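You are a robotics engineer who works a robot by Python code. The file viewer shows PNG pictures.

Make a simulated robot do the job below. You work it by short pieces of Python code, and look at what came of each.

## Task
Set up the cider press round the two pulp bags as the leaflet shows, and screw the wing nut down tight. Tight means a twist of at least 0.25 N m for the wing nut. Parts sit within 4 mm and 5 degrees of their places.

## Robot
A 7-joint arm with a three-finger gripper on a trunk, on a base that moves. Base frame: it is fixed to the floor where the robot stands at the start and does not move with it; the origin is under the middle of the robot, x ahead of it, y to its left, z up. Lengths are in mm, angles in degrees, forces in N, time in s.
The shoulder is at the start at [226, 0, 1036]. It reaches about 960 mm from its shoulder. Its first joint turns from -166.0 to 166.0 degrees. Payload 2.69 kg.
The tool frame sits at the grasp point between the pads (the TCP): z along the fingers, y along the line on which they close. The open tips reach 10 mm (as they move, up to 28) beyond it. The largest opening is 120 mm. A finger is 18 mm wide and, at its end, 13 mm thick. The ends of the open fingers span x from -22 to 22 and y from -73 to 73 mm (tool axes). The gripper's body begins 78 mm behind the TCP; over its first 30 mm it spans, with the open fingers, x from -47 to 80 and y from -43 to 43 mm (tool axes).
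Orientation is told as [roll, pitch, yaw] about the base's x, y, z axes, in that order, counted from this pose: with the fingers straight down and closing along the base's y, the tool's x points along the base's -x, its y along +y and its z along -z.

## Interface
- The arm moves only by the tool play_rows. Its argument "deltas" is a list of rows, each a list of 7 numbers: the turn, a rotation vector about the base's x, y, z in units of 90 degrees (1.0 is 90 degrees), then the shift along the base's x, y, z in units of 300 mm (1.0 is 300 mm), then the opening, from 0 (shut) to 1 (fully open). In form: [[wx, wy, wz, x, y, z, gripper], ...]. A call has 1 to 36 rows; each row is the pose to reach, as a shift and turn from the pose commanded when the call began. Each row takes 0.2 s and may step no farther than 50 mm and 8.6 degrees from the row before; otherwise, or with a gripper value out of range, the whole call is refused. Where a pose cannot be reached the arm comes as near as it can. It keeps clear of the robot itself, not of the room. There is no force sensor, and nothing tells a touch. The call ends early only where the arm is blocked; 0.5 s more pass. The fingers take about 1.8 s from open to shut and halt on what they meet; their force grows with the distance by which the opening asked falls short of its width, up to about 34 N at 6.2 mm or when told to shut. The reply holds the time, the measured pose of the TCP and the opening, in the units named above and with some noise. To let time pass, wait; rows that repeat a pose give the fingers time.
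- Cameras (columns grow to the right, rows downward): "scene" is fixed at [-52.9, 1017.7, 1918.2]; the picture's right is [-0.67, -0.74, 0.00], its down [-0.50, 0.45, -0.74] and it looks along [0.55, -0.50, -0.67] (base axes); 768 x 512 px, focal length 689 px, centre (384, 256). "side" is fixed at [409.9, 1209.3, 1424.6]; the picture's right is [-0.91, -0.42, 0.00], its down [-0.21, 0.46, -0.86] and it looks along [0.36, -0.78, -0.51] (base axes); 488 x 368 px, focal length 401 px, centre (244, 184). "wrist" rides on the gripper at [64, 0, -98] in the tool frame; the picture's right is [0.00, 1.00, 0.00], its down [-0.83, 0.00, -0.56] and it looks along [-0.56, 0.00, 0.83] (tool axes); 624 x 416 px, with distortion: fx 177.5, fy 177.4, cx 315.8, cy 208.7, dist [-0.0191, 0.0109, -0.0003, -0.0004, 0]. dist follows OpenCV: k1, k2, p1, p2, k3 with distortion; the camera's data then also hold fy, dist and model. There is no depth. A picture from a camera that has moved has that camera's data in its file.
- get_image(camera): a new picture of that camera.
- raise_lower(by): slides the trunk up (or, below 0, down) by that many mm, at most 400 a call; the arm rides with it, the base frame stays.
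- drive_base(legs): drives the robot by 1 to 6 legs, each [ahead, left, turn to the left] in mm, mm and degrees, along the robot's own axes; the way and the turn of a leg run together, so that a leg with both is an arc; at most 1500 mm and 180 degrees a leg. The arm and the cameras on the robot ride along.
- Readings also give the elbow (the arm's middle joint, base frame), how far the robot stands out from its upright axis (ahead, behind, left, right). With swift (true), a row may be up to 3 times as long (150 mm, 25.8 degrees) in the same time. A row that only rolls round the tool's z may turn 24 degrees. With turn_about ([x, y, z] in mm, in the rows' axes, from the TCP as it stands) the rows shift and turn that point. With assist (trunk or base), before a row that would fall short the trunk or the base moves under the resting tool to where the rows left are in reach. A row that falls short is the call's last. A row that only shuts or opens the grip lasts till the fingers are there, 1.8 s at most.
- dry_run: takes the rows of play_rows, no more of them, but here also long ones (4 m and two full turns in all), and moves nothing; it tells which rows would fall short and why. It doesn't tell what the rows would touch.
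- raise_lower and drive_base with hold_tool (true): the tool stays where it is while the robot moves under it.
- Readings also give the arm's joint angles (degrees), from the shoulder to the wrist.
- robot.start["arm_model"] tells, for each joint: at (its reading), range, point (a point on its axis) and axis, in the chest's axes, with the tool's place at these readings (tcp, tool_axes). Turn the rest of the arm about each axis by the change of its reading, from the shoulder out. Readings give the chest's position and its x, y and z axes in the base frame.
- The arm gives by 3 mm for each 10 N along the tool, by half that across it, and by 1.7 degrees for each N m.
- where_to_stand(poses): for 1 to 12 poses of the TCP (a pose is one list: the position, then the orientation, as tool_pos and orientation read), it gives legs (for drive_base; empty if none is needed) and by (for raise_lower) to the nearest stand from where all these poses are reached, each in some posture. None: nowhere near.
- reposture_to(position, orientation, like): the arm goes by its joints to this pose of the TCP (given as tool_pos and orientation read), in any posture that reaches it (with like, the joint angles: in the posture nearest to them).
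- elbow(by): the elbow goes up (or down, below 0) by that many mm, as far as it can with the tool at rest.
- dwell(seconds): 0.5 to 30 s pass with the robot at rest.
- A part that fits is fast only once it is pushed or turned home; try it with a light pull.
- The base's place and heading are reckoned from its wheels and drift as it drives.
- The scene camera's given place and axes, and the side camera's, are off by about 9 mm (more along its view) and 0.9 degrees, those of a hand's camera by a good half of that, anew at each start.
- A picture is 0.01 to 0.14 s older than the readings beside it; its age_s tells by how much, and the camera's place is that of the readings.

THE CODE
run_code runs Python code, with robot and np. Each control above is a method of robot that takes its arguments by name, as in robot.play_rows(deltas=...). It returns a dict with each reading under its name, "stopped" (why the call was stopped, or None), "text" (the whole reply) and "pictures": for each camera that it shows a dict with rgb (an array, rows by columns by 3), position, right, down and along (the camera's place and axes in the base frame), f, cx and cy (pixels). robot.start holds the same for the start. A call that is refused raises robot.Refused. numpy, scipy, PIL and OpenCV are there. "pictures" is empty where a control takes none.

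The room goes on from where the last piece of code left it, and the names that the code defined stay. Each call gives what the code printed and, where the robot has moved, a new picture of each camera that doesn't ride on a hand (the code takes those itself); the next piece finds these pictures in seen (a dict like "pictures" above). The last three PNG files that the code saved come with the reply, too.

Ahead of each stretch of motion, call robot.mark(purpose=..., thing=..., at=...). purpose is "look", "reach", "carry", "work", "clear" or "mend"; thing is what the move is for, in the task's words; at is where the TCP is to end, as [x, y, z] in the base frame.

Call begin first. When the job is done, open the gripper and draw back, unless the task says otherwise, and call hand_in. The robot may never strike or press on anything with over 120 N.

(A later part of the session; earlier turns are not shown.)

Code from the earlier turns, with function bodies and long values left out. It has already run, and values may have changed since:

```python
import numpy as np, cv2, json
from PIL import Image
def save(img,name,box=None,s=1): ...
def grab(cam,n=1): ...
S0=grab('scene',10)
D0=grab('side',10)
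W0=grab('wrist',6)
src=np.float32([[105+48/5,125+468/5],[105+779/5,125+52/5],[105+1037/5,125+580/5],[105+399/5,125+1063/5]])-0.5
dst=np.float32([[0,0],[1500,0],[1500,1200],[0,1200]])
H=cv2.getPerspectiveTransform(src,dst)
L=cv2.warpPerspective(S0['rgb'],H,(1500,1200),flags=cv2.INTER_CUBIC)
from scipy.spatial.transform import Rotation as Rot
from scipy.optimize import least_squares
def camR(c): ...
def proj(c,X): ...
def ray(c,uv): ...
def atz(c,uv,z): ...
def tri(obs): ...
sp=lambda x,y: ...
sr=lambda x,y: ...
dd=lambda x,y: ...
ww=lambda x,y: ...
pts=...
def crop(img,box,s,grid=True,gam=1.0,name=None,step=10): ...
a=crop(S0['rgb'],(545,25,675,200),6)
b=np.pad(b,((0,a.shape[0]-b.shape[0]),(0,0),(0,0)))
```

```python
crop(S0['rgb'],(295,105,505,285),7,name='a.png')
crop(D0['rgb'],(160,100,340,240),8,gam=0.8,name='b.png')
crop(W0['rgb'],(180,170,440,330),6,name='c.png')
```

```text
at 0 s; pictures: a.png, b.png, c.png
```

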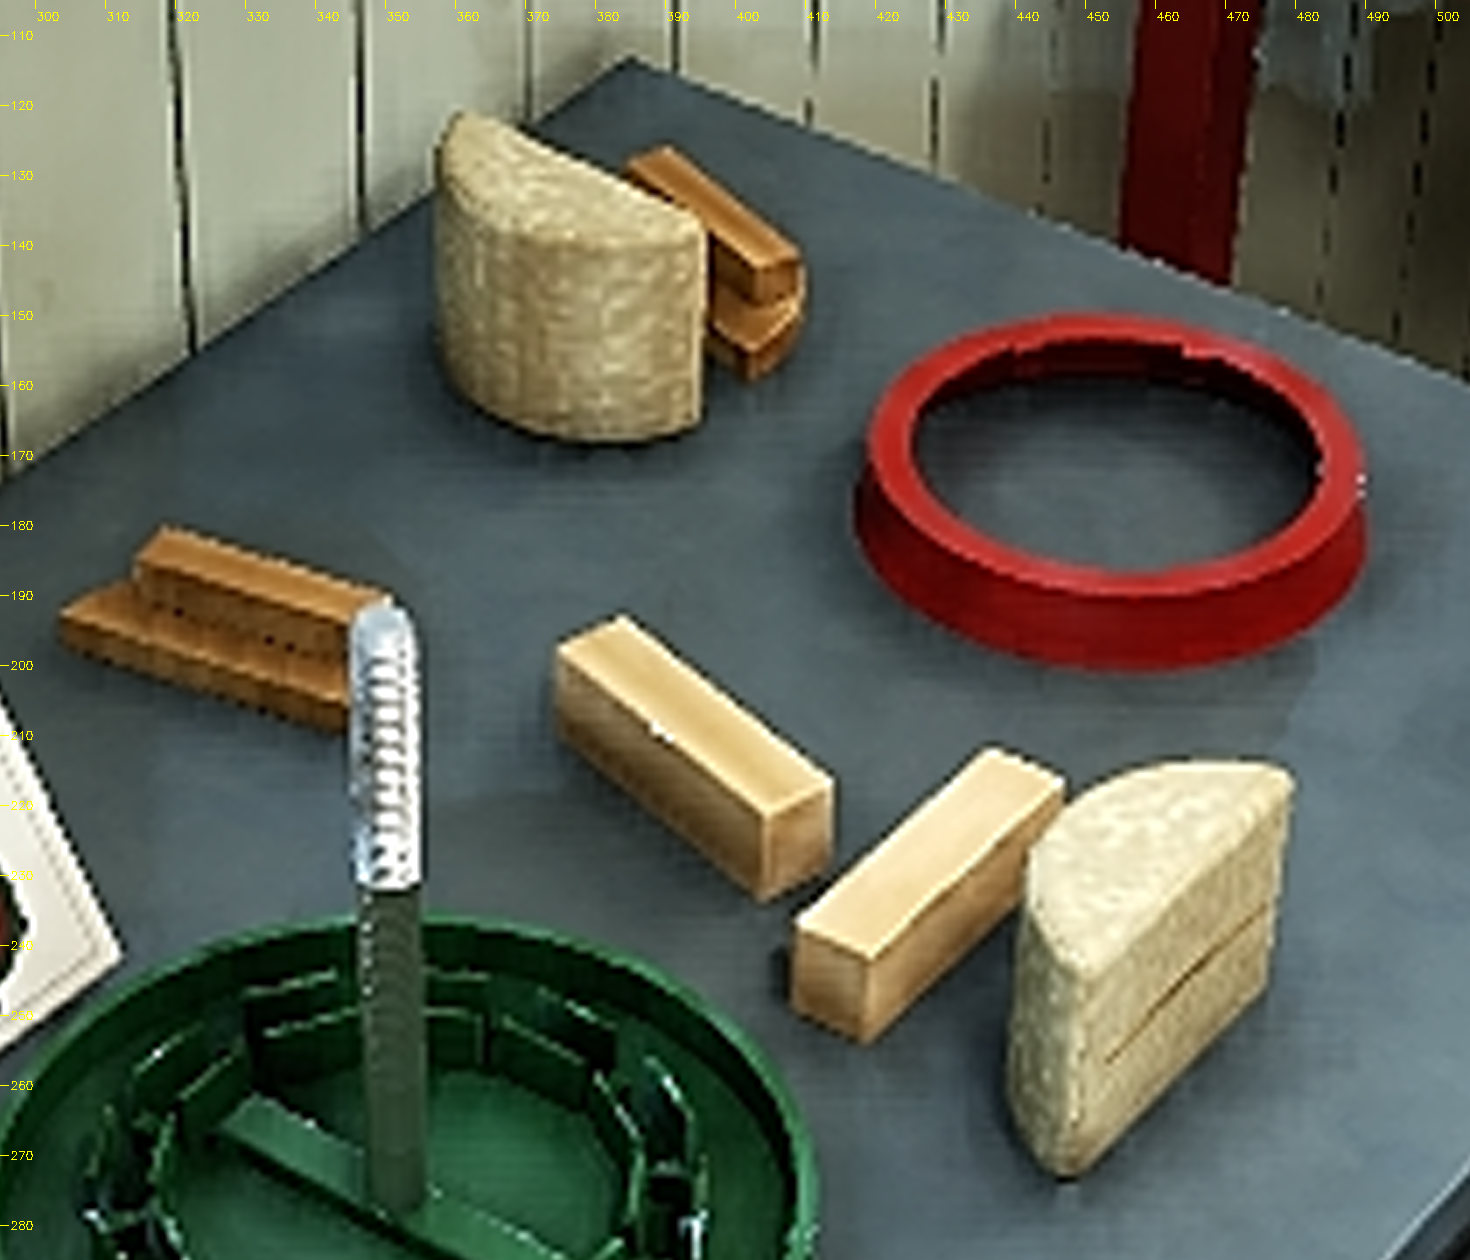

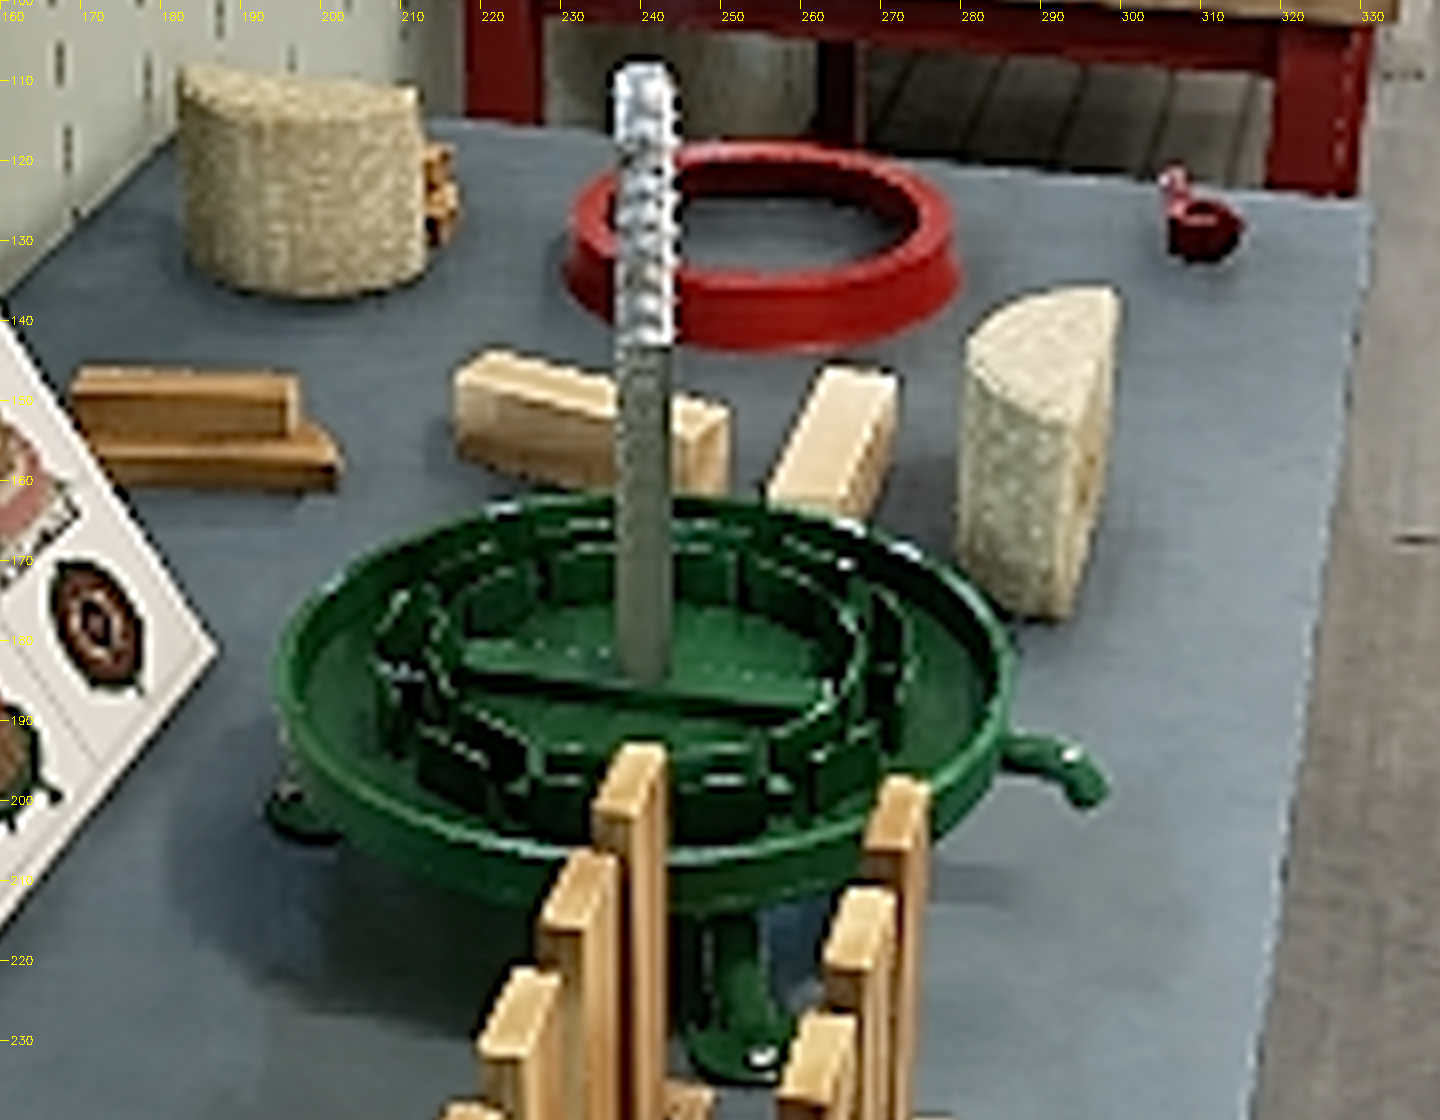

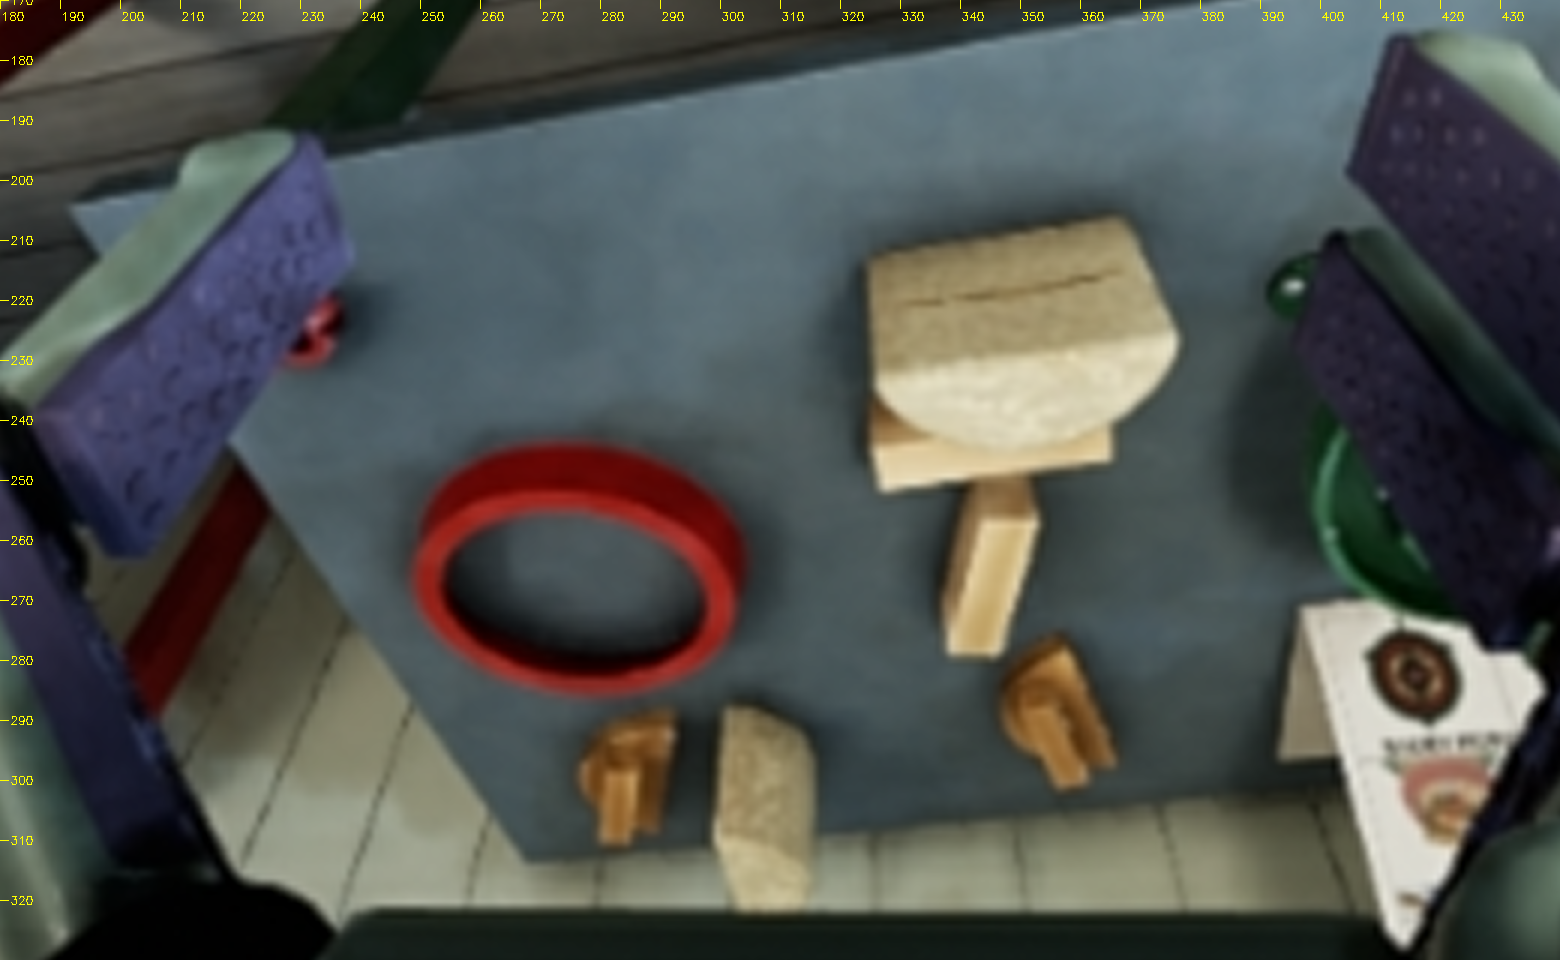

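```python
def adj(c,p):
    # p: rotvec(deg) in camera axes, shift in camera axes
    c2=dict(c); R=camR(c); R2=Rot.from_rotvec(np.radians(p[:3])).as_matrix()@R
    c2['right'],c2['down'],c2['along']=R2; c2['position']=np.array(c['position'])+R.T@p[3:6]; return c2
A_=lambda x,y:(295+x/7,105+y/7); B_=lambda x,y:(160+x/8,100+y/8); C_=lambda x,y:(180+x/6,170+y/6)
G1=lambda x,y:(545+x/6,25+y/6); G2=lambda x,y:(360+(x-780)/8,y/8)
O={ # name: {cam:uv}, group
'tFR':({'S':sp(1200,362),'D':B_(1372,203),'W':C_(70,206)},'T'),
'tBR':({'S':A_(632,57),'W':C_(527,862)},'T'),
'lBL':({'S':(105+399/5,125+1063/5),'D':dd(374,688),'W':ww(1018,520)},'L'),
'lBR':({'S':A_(123,958),'D':B_(218,652),'W':C_(1299,606)},'L'),
'lTL':({'S':(105+48/5,125+468/5),'D':dd(68,290),'W':ww(1141,727)},'L2'),
'lTR':({'S':(105+779/5,125+52/5),'D':dd(427,55)},'L2'),
'k1a':({'S':A_(556,648),'D':B_(455,370),'W':C_(1003,657)},'K'),
'k1b':({'S':A_(624,615),'D':B_(492,350),'W':C_(946,657)},'K'),
'k1c':({'S':A_(835,779),'D':B_(730,404),'W':C_(978,517)},'K'),
'k1d':({'S':A_(763,816),'W':C_(1040,517)},'K'),
'k1d0':({'S':A_(763,903),'W':C_(1030,478)},'T'),
'k1a0':({'S':A_(556,728),'D':B_(457,457)},'T'),
'k2a':({'S':A_(992,747),'D':B_(822,367),'W':C_(880,492)},'K'),
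'k2b':({'S':A_(1066,779),'D':B_(897,372),'W':C_(872,449)},'K'),
'k2c':({'S':A_(869,958),'W':C_(1110,425)},'K'),
'k2d':({'S':A_(795,922),'W':C_(1113,461)},'K'),
'k2c0':({'S':A_(864,1046)},'T'),
'b1':({'S':sr(706,160),'D':dd(835,428)},'V'),
'f1':({'S':sr(862,250),'D':dd(968,447)},'V'),
'b6':({'S':sr(115,668),'D':dd(668,788)},'V'),
'f6':({'S':sr(283,790),'D':dd(845,820)},'V'),
'spT':({'S':(349.6,192),'D':B_(642,68),'W':ww(1043,667)},None),
'spB':({'S':(351.7,276.3),'D':B_(645,672)},None),
'ringT':({'S':A_(1115,455),'D':B_(763,217),'W':C_(574,590)},None),
'nut':({'S':sp(1032,345),'D':B_(1208,213)},None),
'spout':({'S':sp(525,865),'D':B_(1088,792),'W':C_(1290,290)},None),
'plate':({'S':sr(205,525),'D':dd(537,793)},None),
'h1a':({'S':A_(135,553),'W':C_(1088,785)},'H'),
'h1b':({'S':A_(165,526),'W':C_(1058,790)},'H'),
'h2a':({'S':A_(668,146),'W':C_(600,843)},'H'),
'h2b':({'S':A_(802,252),'W':C_(603,768)},'H'),
'h2c':({'S':A_(757,268),'W':C_(636,768)},'H'),
'fin1':({'S':G1(135,945),'D':G2(928,621)},None),
'fin2':({'S':G1(203,983),'D':G2(1001,629)},None),
}
cams0={'S':S0,'D':D0,'W':W0}
names=list(O); groups=sorted({g for _,g in O.values() if g})
X0=[]
for n in names:
    o=O[n][0]
    X0.append(tri([(cams0[k],np.array(v)) for k,v in o.items()])[0] if len(o)>1 else atz(S0,o['S'],740))
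x0=np.r_[np.zeros(18),np.ravel(X0),[np.mean([X0[i][2] for i,n in enumerate(names) if O[n][1]==g]) for g in groups]]
def unpack(x):
    cs={k:adj(cams0[k],x[6*i:6*i+6]) for i,k in enumerate('SDW')}
    X=dict(zip(names,x[18:18+3*len(names)].reshape(-1,3))); Z=dict(zip(groups,x[18+3*len(names):])); return cs,X,Z
def res(x):
    cs,X,Z=unpack(x); r=[]
    r+=list(x[:12]/np.tile([.55,.55,.55,5,5,8],2)); r+=list(x[12:18]/[.35,.35,.35,3,3,4])
    for n in names:
        o,g=O[n]
        for k,v in o.items(): r+=list((proj(cs[k],X[n])[0]-v)/0.4)
        if g: r.append((X[n][2]-Z[g])/0.3)
    r+=list((X['spT'][:2]-X['spB'][:2])/.5)
    r+=list((X['fin1']-[525.2+13,-102.7+70,1094.8])/[2,4,2]); r+=list((X['fin2']-[525.2-13,-102.7+70,1094.8])/[2,4,2])
    return np.array(r)
s=least_squares(res,x0,loss='soft_l1'); cs,X,Z=unpack(s.x)
print(np.round(s.x[:18].reshape(3,6),2).tolist(),s.cost,Z)
for n in names: print(n,X[n],[np.round(proj(cs[k],X[n])[0]-v,1) for k,v in O[n][0].items()])
```

```text
[[-0.56, -0.47, 0.79, -1.43, 3.86, 17.5], [-0.14, -0.29, 0.14, 1.67, 6.5, -4.96], [-0.3, 0.25, 0.05, 0.67, -0.87, -2.27]] 159.13667071647373 {'H': np.float64(779.2573678336877), 'K': np.float64(784.3212002296334), 'L': np.float64(744.0544206796907), 'L2': np.float64(1002.6930802481728), 'T': np.float64(741.4451593884407), 'V': np.float64(916.8920693709738)}
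tFR [ 751.2 -492.1  741.4] [array([-0.1, -0.9]), array([ 0.7, -0.3]), array([ 0.2, -0.2])]
tBR [1430.9 -356.3  741.4] [array([-0. ,  0.2]), array([-0.1,  0.3])]
lBL [997.6 640.9 744.1] [array([-0.5, -0.2]), array([0.5, 0.2]), array([-0.2, -0.1])]
lBR [1069.1  226.1  744. ] [array([ 0.2, -0.1]), array([-0.,  0.]), array([0.3, 0.2])]
lTL [1149.   664.8 1002.7] [array([-0.1,  0. ]), array([ 0.1, -0.1]), array([-0.,  0.])]
lTR [1218.5  251.9 1002.7] [array([0.1, 0.1]), array([-0.2, -0.1])]
k1a [1066.5   16.   784.4] [array([-0.1, -0. ]), array([-0. ,  0.7]), array([-0.3, -0.1])]
k1b [1065.5  -19.   784.3] [array([ 0. , -0.2]), array([-0.1, -0.3]), array([ 0.2, -0.3])]
k1c [937.1  -9.7 784.3] [array([ 0.2, -0.1]), array([0. , 0.2]), array([0.2, 0.5])]
k1d [938.4  26.2 784.3] [array([0.2, 0.1]), array([0.2, 0.8])]
k1d0 [939.3  25.4 741.5] [array([-0.4,  0. ]), array([-0.4, -1.6])]
k1a0 [1069.2   12.6  741.4] [array([0.1, 0.2]), array([-0.2, -0.4])]
k2a [913.7 -67.8 784.3] [array([-0.2, -0.3]), array([ 0.4, -0.1]), array([ 0.1, -0.1])]
k2b [880.3 -74.1 784.4] [array([0., 0.]), array([-0.1,  0.3]), array([-0.1,  0. ])]
k2c [856.2  53.2 784.3] [array([-0.2, -0.2]), array([-0. , -1.2])]
k2d [887.6  59.7 784.3] [array([-0.1, -0.1]), array([-0.1, -0.3])]
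k2c0 [855.8  52.6 741.4] [array([-0.,  0.])]
b1 [750.1 490.5 916.9] [array([-0. , -0.2]), array([0.1, 0.2])]
f1 [672.2 474.9 916.9] [array([-0. ,  0.1]), array([ 0. , -0.2])]
b6 [691.1 785.5 916.9] [array([0.4, 0.1]), array([-0.4,  0. ])]
f6 [612.9 769.2 916.8] [array([-0.2, -0.1]), array([ 0.2, -0.1])]
spT [ 841.8  285.6 1055.4] [array([0.1, 1.3]), array([0.4, 0.1]), array([-0.1,  1.1])]
spB [841.7 285.6 821. ] [array([-0.2, -0.3]), array([-0. ,  0.3])]
ringT [1028.3 -259.3  768.6] [array([0.1, 0.3]), array([-0. ,  0.1]), array([-0.1,  0.9])]
nut [ 821.7 -384.4  764.4] [array([0.1, 0.4]), array([-0.4, -0.7])]
spout [771.6 156.3 712.7] [array([  0.3, -17. ]), array([-19.4,   0.4]), array([  0.2, -12.6])]
plate [843.3 687.7 763. ] [array([0.1, 0.3]), array([-0.2, -0.3])]
h1a [1227.5   96.   779.3] [array([-0.1,  0.1]), array([-0.2, -0.2])]
h1b [1234.4   75.4  779.3] [array([-0.1, -0. ]), array([-0.1, -0.2])]
h2a [1316.3 -272.7  779.3] [array([-0., -0.]), array([-0. , -0.1])]
h2b [1213.7 -258.   779.2] [array([ 0.2, -0. ]), array([0.2, 0.4])]
h2c [1216.9 -234.3  779.2] [array([0.2, 0. ]), array([0.2, 0.9])]
fin1 [ 539.1  -34.1 1095.6] [array([0.1, 0.2]), array([-0.1, -0.2])]
fin2 [ 512.3  -35.  1094.9] [array([-0.1, -0. ]), array([0.1, 0.1])]
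at 0 s; pictures: none, as the robot has not moved
```

```python
del O['spout'][0]['W']
x0=s.x.copy(); i=names.index('spout'); x0[18+3*i:21+3*i]=[680,260,790]
s=least_squares(res,x0,loss='soft_l1'); cs,X,Z=unpack(s.x); camadj0=s.x[:18].reshape(3,6).copy()
print(np.round(s.x[:18].reshape(3,6),2).tolist(),s.cost,Z)
for n in names: print(n,X[n])
S,D,W=cs['S'],cs['D'],cs['W']; ZT=Z['T']
print('bag1 top corners',tri([(S,np.array(A_(1087,972))),(D,np.array(B_(1070,425))),(W,np.array(C_(1178,337)))]),tri([(S,np.array(A_(1293,775))),(D,np.array(B_(1118,290))),(W,np.array(C_(877,380)))]))
print('bag1 bottom',atz(S,A_(1075,1178),ZT),atz(S,A_(1270,985),ZT),atz(W,C_(868,258),ZT),atz(W,C_(1125,215),ZT))
for z in(835,840,845):
    print(z,'bag1 apex',atz(W,C_(1025,452),z),'bag2',atz(S,A_(463,112),z),atz(S,A_(703,215),z),atz(S,A_(540,232),z),atz(D,B_(185,68),z),atz(D,B_(415,90),z))
print('ring',[atz(S,A_(*p),Z['H']-10)-X['ringT'] for p in[(868,455),(1362,462),(913,447),(1320,465),(1115,313),(1125,597),(1115,337),(1120,572)]])
print('ring bottom',[atz(S,A_(*p),ZT)-X['ringT'] for p in[(853,515),(1367,530),(1125,672)]])
print('stave top',[atz(S,sr(*p),Z['V']) for p in[(230,815),(310,740),(336,760),(255,840)]])
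print('halfboard',[atz(S,A_(*p),ZT) for p in[(62,637),(345,733),(752,382)]],atz(D,B_(340,490),ZT),tri([(S,np.array(A_(60,613))),(W,np.array(C_(1117,767)))]))
```

```text
[[-0.56, -0.44, 0.75, -0.99, 3.7, 17.14], [-0.11, -0.3, 0.14, 1.34, 5.87, -5.85], [-0.28, 0.25, 0.02, 0.51, -0.6, -1.13]] 38.24511086195909 {'H': np.float64(778.8601922328884), 'K': np.float64(783.9401262988566), 'L': np.float64(743.5671024006532), 'L2': np.float64(1002.4179318887728), 'T': np.float64(741.1675776931913), 'V': np.float64(917.0374056699651)}
tFR [ 751.5 -491.8  741.1]
tBR [1431.4 -356.5  741.2]
lBL [998.7 640.9 743.6]
lBR [1069.9  225.8  743.5]
lTL [1150.3  664.6 1002.4]
lTR [1219.4  251.5 1002.4]
k1a [1067.1   15.7  784. ]
k1b [1066.   -19.3  783.9]
k1c [937.5  -9.9 783.9]
k1d [939.   26.  783.9]
k1d0 [939.7  25.3 741.2]
k1a0 [1069.6   12.6  741.2]
k2a [914.2 -68.  783.9]
k2b [880.8 -74.3 784. ]
k2c [856.8  53.  784. ]
k2d [888.1  59.5 784. ]
k2c0 [856.1  52.7 741.2]
b1 [750.3 490.7 917. ]
f1 [672.4 475.1 917. ]
b6 [691.4 785.7 917.1]
f6 [613.1 769.5 917. ]
spT [ 842.6  285.1 1055.1]
spB [842.5 285.  820.3]
ringT [1028.5 -259.3  768.3]
nut [ 821.6 -383.9  764.4]
spout [678.8 251.8 793.7]
plate [843.6 688.1 763.1]
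h1a [1228.4   95.7  778.9]
h1b [1235.3   75.1  778.9]
h2a [1316.9 -273.   778.9]
h2b [1214.2 -258.2  778.8]
h2c [1217.4 -234.6  778.8]
fin1 [ 539.   -33.9 1095.6]
fin2 [ 512.1  -34.7 1095. ]
bag1 top corners (array([755.3,  53.7, 840.9]), [array([-0.4,  0.5]), array([ 0.2, -0.3]), array([-0.2,  0.1])]) (array([778.1, -77.4, 844.7]), [array([0.2, 0.2]), array([-0.1, -0. ]), array([0. , 0.3])])
bag1 bottom [756.6  45.7 741.2] [781.4 -84.2 741.2] [783.  -77.5 741.2] [755.2  54.6 741.2]
835 bag1 apex [831.5  -3.6 835. ] bag2 [1326.3 -161.4  835. ] [1199.1 -183.   835. ] [1233.5 -123.2  835. ] [1326.7 -168.7  835. ] [1199.7 -191.8  835. ]
840 bag1 apex [826.5  -4.9 840. ] bag2 [1319.9 -155.9  840. ] [1193.3 -177.4  840. ] [1227.5 -117.9  840. ] [1318.9 -156.9  840. ] [1193.  -179.8  840. ]
845 bag1 apex [821.4  -6.3 845. ] bag2 [1313.5 -150.4  845. ] [1187.5 -171.8  845. ] [1221.6 -112.6  845. ] [1311.  -145.1  845. ] [1186.2 -167.9  845. ]
ring [array([67.8, 76.8,  0.6]), array([-69.6, -73.7,   0.6]), array([59.7, 58.7,  0.6]), array([-59.7, -58.9,   0.6]), array([ 74.3, -77.9,   0.6]), array([-69.9,  68.7,   0.6]), array([ 61.5, -64.3,   0.6]), array([-56.9,  57.9,   0.6])]
ring bottom [array([ 68.5,  82.9, -27.1]), array([-79.3, -70.7, -27.1]), array([-80.1,  76.1, -27.1])]
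stave top [array([616.1, 787.3, 917. ]), array([623.5, 752.1, 917. ]), array([611.1, 749.9, 917. ]), array([602.6, 786.2, 917. ])]
halfboard [array([1245. ,  121.8,  741.2]), array([1122.5,   76.4,  741.2]), array([1196.2, -212.3,  741.2])] [1100.7   68.6  741.2] (array([1240.7,  124.9,  758.2]), [array([-0.1, -0.4]), array([ 0. , -0.2])])
at 0 s; pictures: none, as the robot has not moved
```

```python
import time
tcp0=np.array([525.2,-102.7,1104.8])
def totool(p): d=p-tcp0; return np.array([-d[0],d[1],-d[2]])
for nm,a,b in [('scr',(252,553),(992,219)),('scr',(343,595),(1091,228)),('scr',(229,654),(975,325)),('scr',(317,693),(1071,333)),('kn',(150,818),(947,490)),('kn',(220,860),(1021,497)),('cam',(535,712),(1250,310)),('cam',(617,655),(1297,255)),('corner',(345,705),(1103,352)),('corner',(365,575),(1122,200)),('corner',(212,665),(955,345)),('corner',(240,530),(975,190))]:
    p,e=tri([(S,np.array(G1(*a))),(D,np.array(G2(*b)))]); print(nm,totool(p),e)
print('foot',atz(D,(441,342),0),atz(W,(307,5),0),atz(W,(372,5),0))
AM=robot.start['arm_model']
AX=np.array(AM['axis'],float); AX/=np.linalg.norm(AX,axis=1)[:,None]; PT=np.array(AM['point'],float); Q0=np.array(AM['at']); RNG=np.array(AM['range'])
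def fk(q):
    R=np.eye(3); t=np.zeros(3); pts=[]
    for i in range(7):
        pts.append(R@PT[i]+t)
        Ri=Rot.from_rotvec(AX[i]*np.radians(q[i]-Q0[i])).as_matrix()
        t=t+R@(PT[i]-Ri@PT[i]); R=R@Ri
    return R@np.array(AM['tcp'])+t, R@np.array(AM['tool_axes']).T, np.array(pts)
RT0=np.diag([-1.,1,-1])
def Rof(o): return Rot.from_euler('xyz',o,degrees=True).as_matrix()@RT0
def oof(R): return Rot.from_matrix(R@RT0).as_euler('xyz',degrees=True)
def ik(p,R,q,w=0.02,ez=None):
    q=np.clip(q,RNG[:,0]+.1,RNG[:,1]-.1)
    def f(x):
        a,B,pts=fk(x); r=np.r_[a-p,np.degrees(Rot.from_matrix(B@R.T).as_rotvec())*4,w*(x-q)]
        if ez is not None: r=np.r_[r,0.05*(pts[3][2]-ez)]
        return r
    s=least_squares(f,q,bounds=(RNG[:,0],RNG[:,1])); return s.x,np.linalg.norm(s.fun[:6])
print(fk(Q0))
# chest-frame targets for stand (u=-572,v): chest at u=-442
for v0 in(-420,):
    q=Q0.copy()
    for nm,u,v,z,yaw in[('bag1 above',-105,-278,950,-90),('bag1',-105,-278,845,-90),('bag1 up',-105,-278,990,-90),('press',0,-60,990,-180),('press',0,-60,920,-180),('bag2 up',312,-489,990,-180),('bag2',312,-489,845,-180),('press L',0,60,1000,-180)]:
        q,e=ik(np.array([u+442,v-v0,z-1036.]),Rof([0,0,yaw]),q); print(nm,q,round(e,2),fk(q)[2][3]+[-442,v0,1036])
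```

```text
scr [ -19.    43.6 -128.2] [array([0.2, 0.4]), array([-0.2, -0.2])]
scr [  14.7   42.4 -127.6] [array([0.2, 0.4]), array([-0.2, -0.3])]
scr [-18.2  44.4 -92. ] [array([0.1, 0.2]), array([-0.2, -0.2])]
scr [ 14.7  42.8 -92. ] [array([0.2, 0.4]), array([-0.2, -0.3])]
kn [-16.1  72.  -40.4] [array([0.4, 0.9]), array([-0.5, -0.5])]
kn [ 10.9  71.9 -39.5] [array([0.1, 0.2]), array([-0.1, -0.1])]
cam [ 71.5  10.  -98.8] [array([0.1, 0.3]), array([-0.2, -0.2])]
cam [  82.2  -12.2 -115.3] [array([0.2, 0.4]), array([-0.2, -0.3])]
corner [ 24.5  37.9 -87.4] [array([0.8, 1.7]), array([-0.8, -1. ])]
corner [  22.8   45.9 -138.6] [array([0.5, 0.9]), array([-0.5, -0.6])]
corner [-24.2  42.6 -84.3] [array([0.1, 0.3]), array([-0.2, -0.2])]
corner [ -24.9   46.  -136.6] [array([-0.2, -0.5]), array([0.2, 0.3])]
foot [ 116.  -154.1    0. ] [ 124.5 -151.     0. ] [124.8 150.1   0. ]
(array([ 398.6, -103.1,   68.4]), array([[-1.,  0.,  0.],
       [ 0.,  1.,  0.],
       [ 0.,  0., -1.]]), array([[ 100. ,    0. ,  100. ],
       [ 100. ,    0. ,    0. ],
       [ 109.5, -100.5,   38.4],
       [ 158.1, -324.5,  148.9],
       [ 245. , -270.4,  212.5],
       [ 398.6, -103.2,  303.8],
       [ 398.6, -103.1,  233.8]]))
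bag1 above [ 52.9 124.  -68.7 139.7 -52.5  76.6  -1.2] 0.02 [-140.2 -632.6 1247.9]
bag1 [ 44.4 119.7 -89.1 145.7 -71.5  66.3   7.5] 0.01 [ -94.2 -613.7 1214.7]
bag1 up [ 51.6 119.9 -61.9 136.  -50.1  85.7   0.4] 0.0 [-129.2 -638.9 1230. ]
press [  6.6 124.  -91.4  96.6 -56.3  85.1  88.1] 0.01 [ -41.  -419.3 1236.6]
press [  5.7 119.6 -96.8 101.4 -61.7  78.6  91. ] 0.0 [ -25.1 -416.7 1210.3]
bag2 up [  31.1  112.5 -100.6   49.   -66.2   97.    17.3] 0.02 [ -37.2 -563.7 1167.5]
bag2 [  34.9  102.9 -105.1   59.9  -71.2   83.9   22.2] 0.0 [ -33.1 -594.  1107.7]
press L [ -16.6  120.8 -100.4   72.5  -57.7   90.3   86.4] 0.01 [ -52.4 -297.3 1214.6]
at 0 s; pictures: none, as the robot has not moved
```

```python
ps=[]
for i in range(12):
    r=robot.get_image(camera='wrist'); p=r['pictures']['wrist']; ps.append(np.r_[p['position'],p['right']*1000,p['along']*1000])
ps=np.array(ps); print(ps); print(r['text'],r['taken'])
print(robot.dry_run(deltas=[[0,0,0,0,0,0,1]])['text'])
print([m for m in dir(robot) if not m.startswith('_')])
```

```text
[[ 459.9 -104.6 1204.3   -4.  1000.    -1.1  557.2    1.3 -830.3]
 [ 459.9 -104.6 1204.3   -4.  1000.    -1.1  557.2    1.3 -830.3]
 [ 459.9 -104.6 1204.3   -4.  1000.    -1.1  557.2    1.3 -830.3]
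 [ 459.9 -104.6 1204.3   -4.  1000.    -1.1  557.2    1.3 -830.3]
 [ 459.9 -104.6 1204.3   -4.  1000.    -1.1  557.2    1.3 -830.3]
 [ 459.9 -104.6 1204.3   -4.  1000.    -1.1  557.2    1.3 -830.3]
 [ 459.9 -104.6 1204.3   -4.  1000.    -1.1  557.2    1.3 -830.3]
 [ 459.9 -104.6 1204.3   -4.  1000.    -1.1  557.2    1.3 -830.3]
 [ 459.9 -104.6 1204.3   -4.  1000.    -1.1  557.2    1.3 -830.3]
 [ 459.9 -104.6 1204.3   -4.  1000.    -1.1  557.2    1.3 -830.3]
 [ 459.9 -104.6 1204.3   -4.  1000.    -1.1  557.2    1.3 -830.3]
 [ 459.9 -104.6 1204.3   -4.  1000.    -1.1  557.2    1.3 -830.3]]
taken 
every row is in reach
['Refused', 'start']
at 0 s; pictures: scene, side
```

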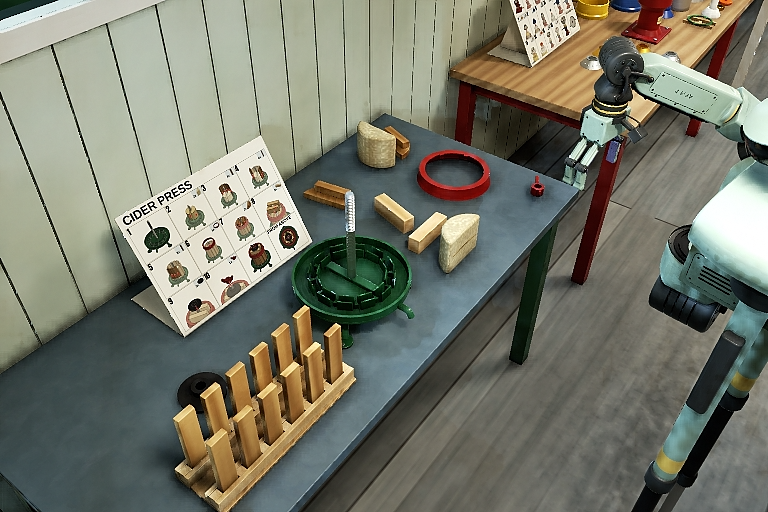

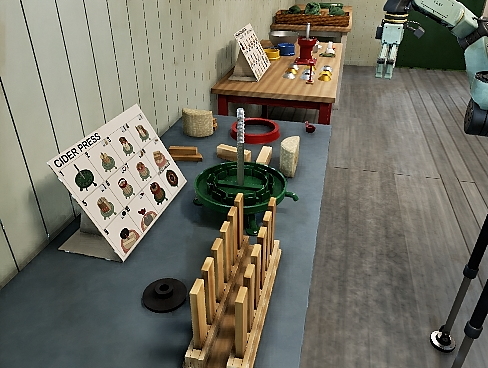

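```python
VIEWS={'w0':dict(W0,stand=0,rd=robot.start),'s0':S0,'d0':D0}
def leg(cur,tgt):
    th=np.radians(tgt[2]-cur[2]); h=np.radians(cur[2]); d=np.array(tgt[:2])-cur[:2]
    d=np.array([[np.cos(h),np.sin(h)],[-np.sin(h),np.cos(h)]])@d
    if abs(th)>1e-4: d=np.linalg.solve(np.array([[np.sin(th),-(1-np.cos(th))],[1-np.cos(th),np.sin(th)]])/th,d)
    return [float(d[0]),float(d[1]),float(np.degrees(th))]
lg=leg(np.array([0,0,0.]),[369,-289,11.3]); print(lg)
robot.mark(purpose='reach',thing='pulp bag',at=[904,-287,1105])
r=robot.drive_base(legs=[lg]); print(r['text']); RD=r
VIEWS['w1']=dict(grab('wrist',8),stand=1,rd=r); VIEWS['s1']=grab('scene',3); VIEWS['d1']=grab('side',3)
print({k:v for k,v in VIEWS['w1'].items() if k in('position','right','along')})
save(VIEWS['w1']['rgb'],'w.png',None,2.4)
```

```text
[339.30454480679634, -324.45012932461543, 11.300000000000002]
clock: 3.3
tool_pos: [900.3, -287.4, 1105.3]
orientation: [0.0, 0.0, 11.1]
width: 119.8
joint angles: [84.6, 110.8, -50.4, 116.6, -51.0, 111.9, -132.5]
elbow: [710.8, -551.9, 1187.2]
trunk travel left (down, up): [-613.0, 0.0]
robot x, y, heading: [368.5, -287.6, 11.1]
stands out: [576.0, 306.0, 306.0, 399.0]
chest position: [491.7, -264.0, 1036.2]
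chest axes: [[0.9813, 0.1927, 0.0], [-0.1927, 0.9813, 0.0001], [0.0001, -0.0001, 1.0]]
{'position': array([ 838.1, -299.6, 1203.8]), 'right': array([-0.2,  1. ,  0. ]), 'along': array([ 0.5,  0.1, -0.8])}
at 3 s; pictures: scene, side, w.png
```

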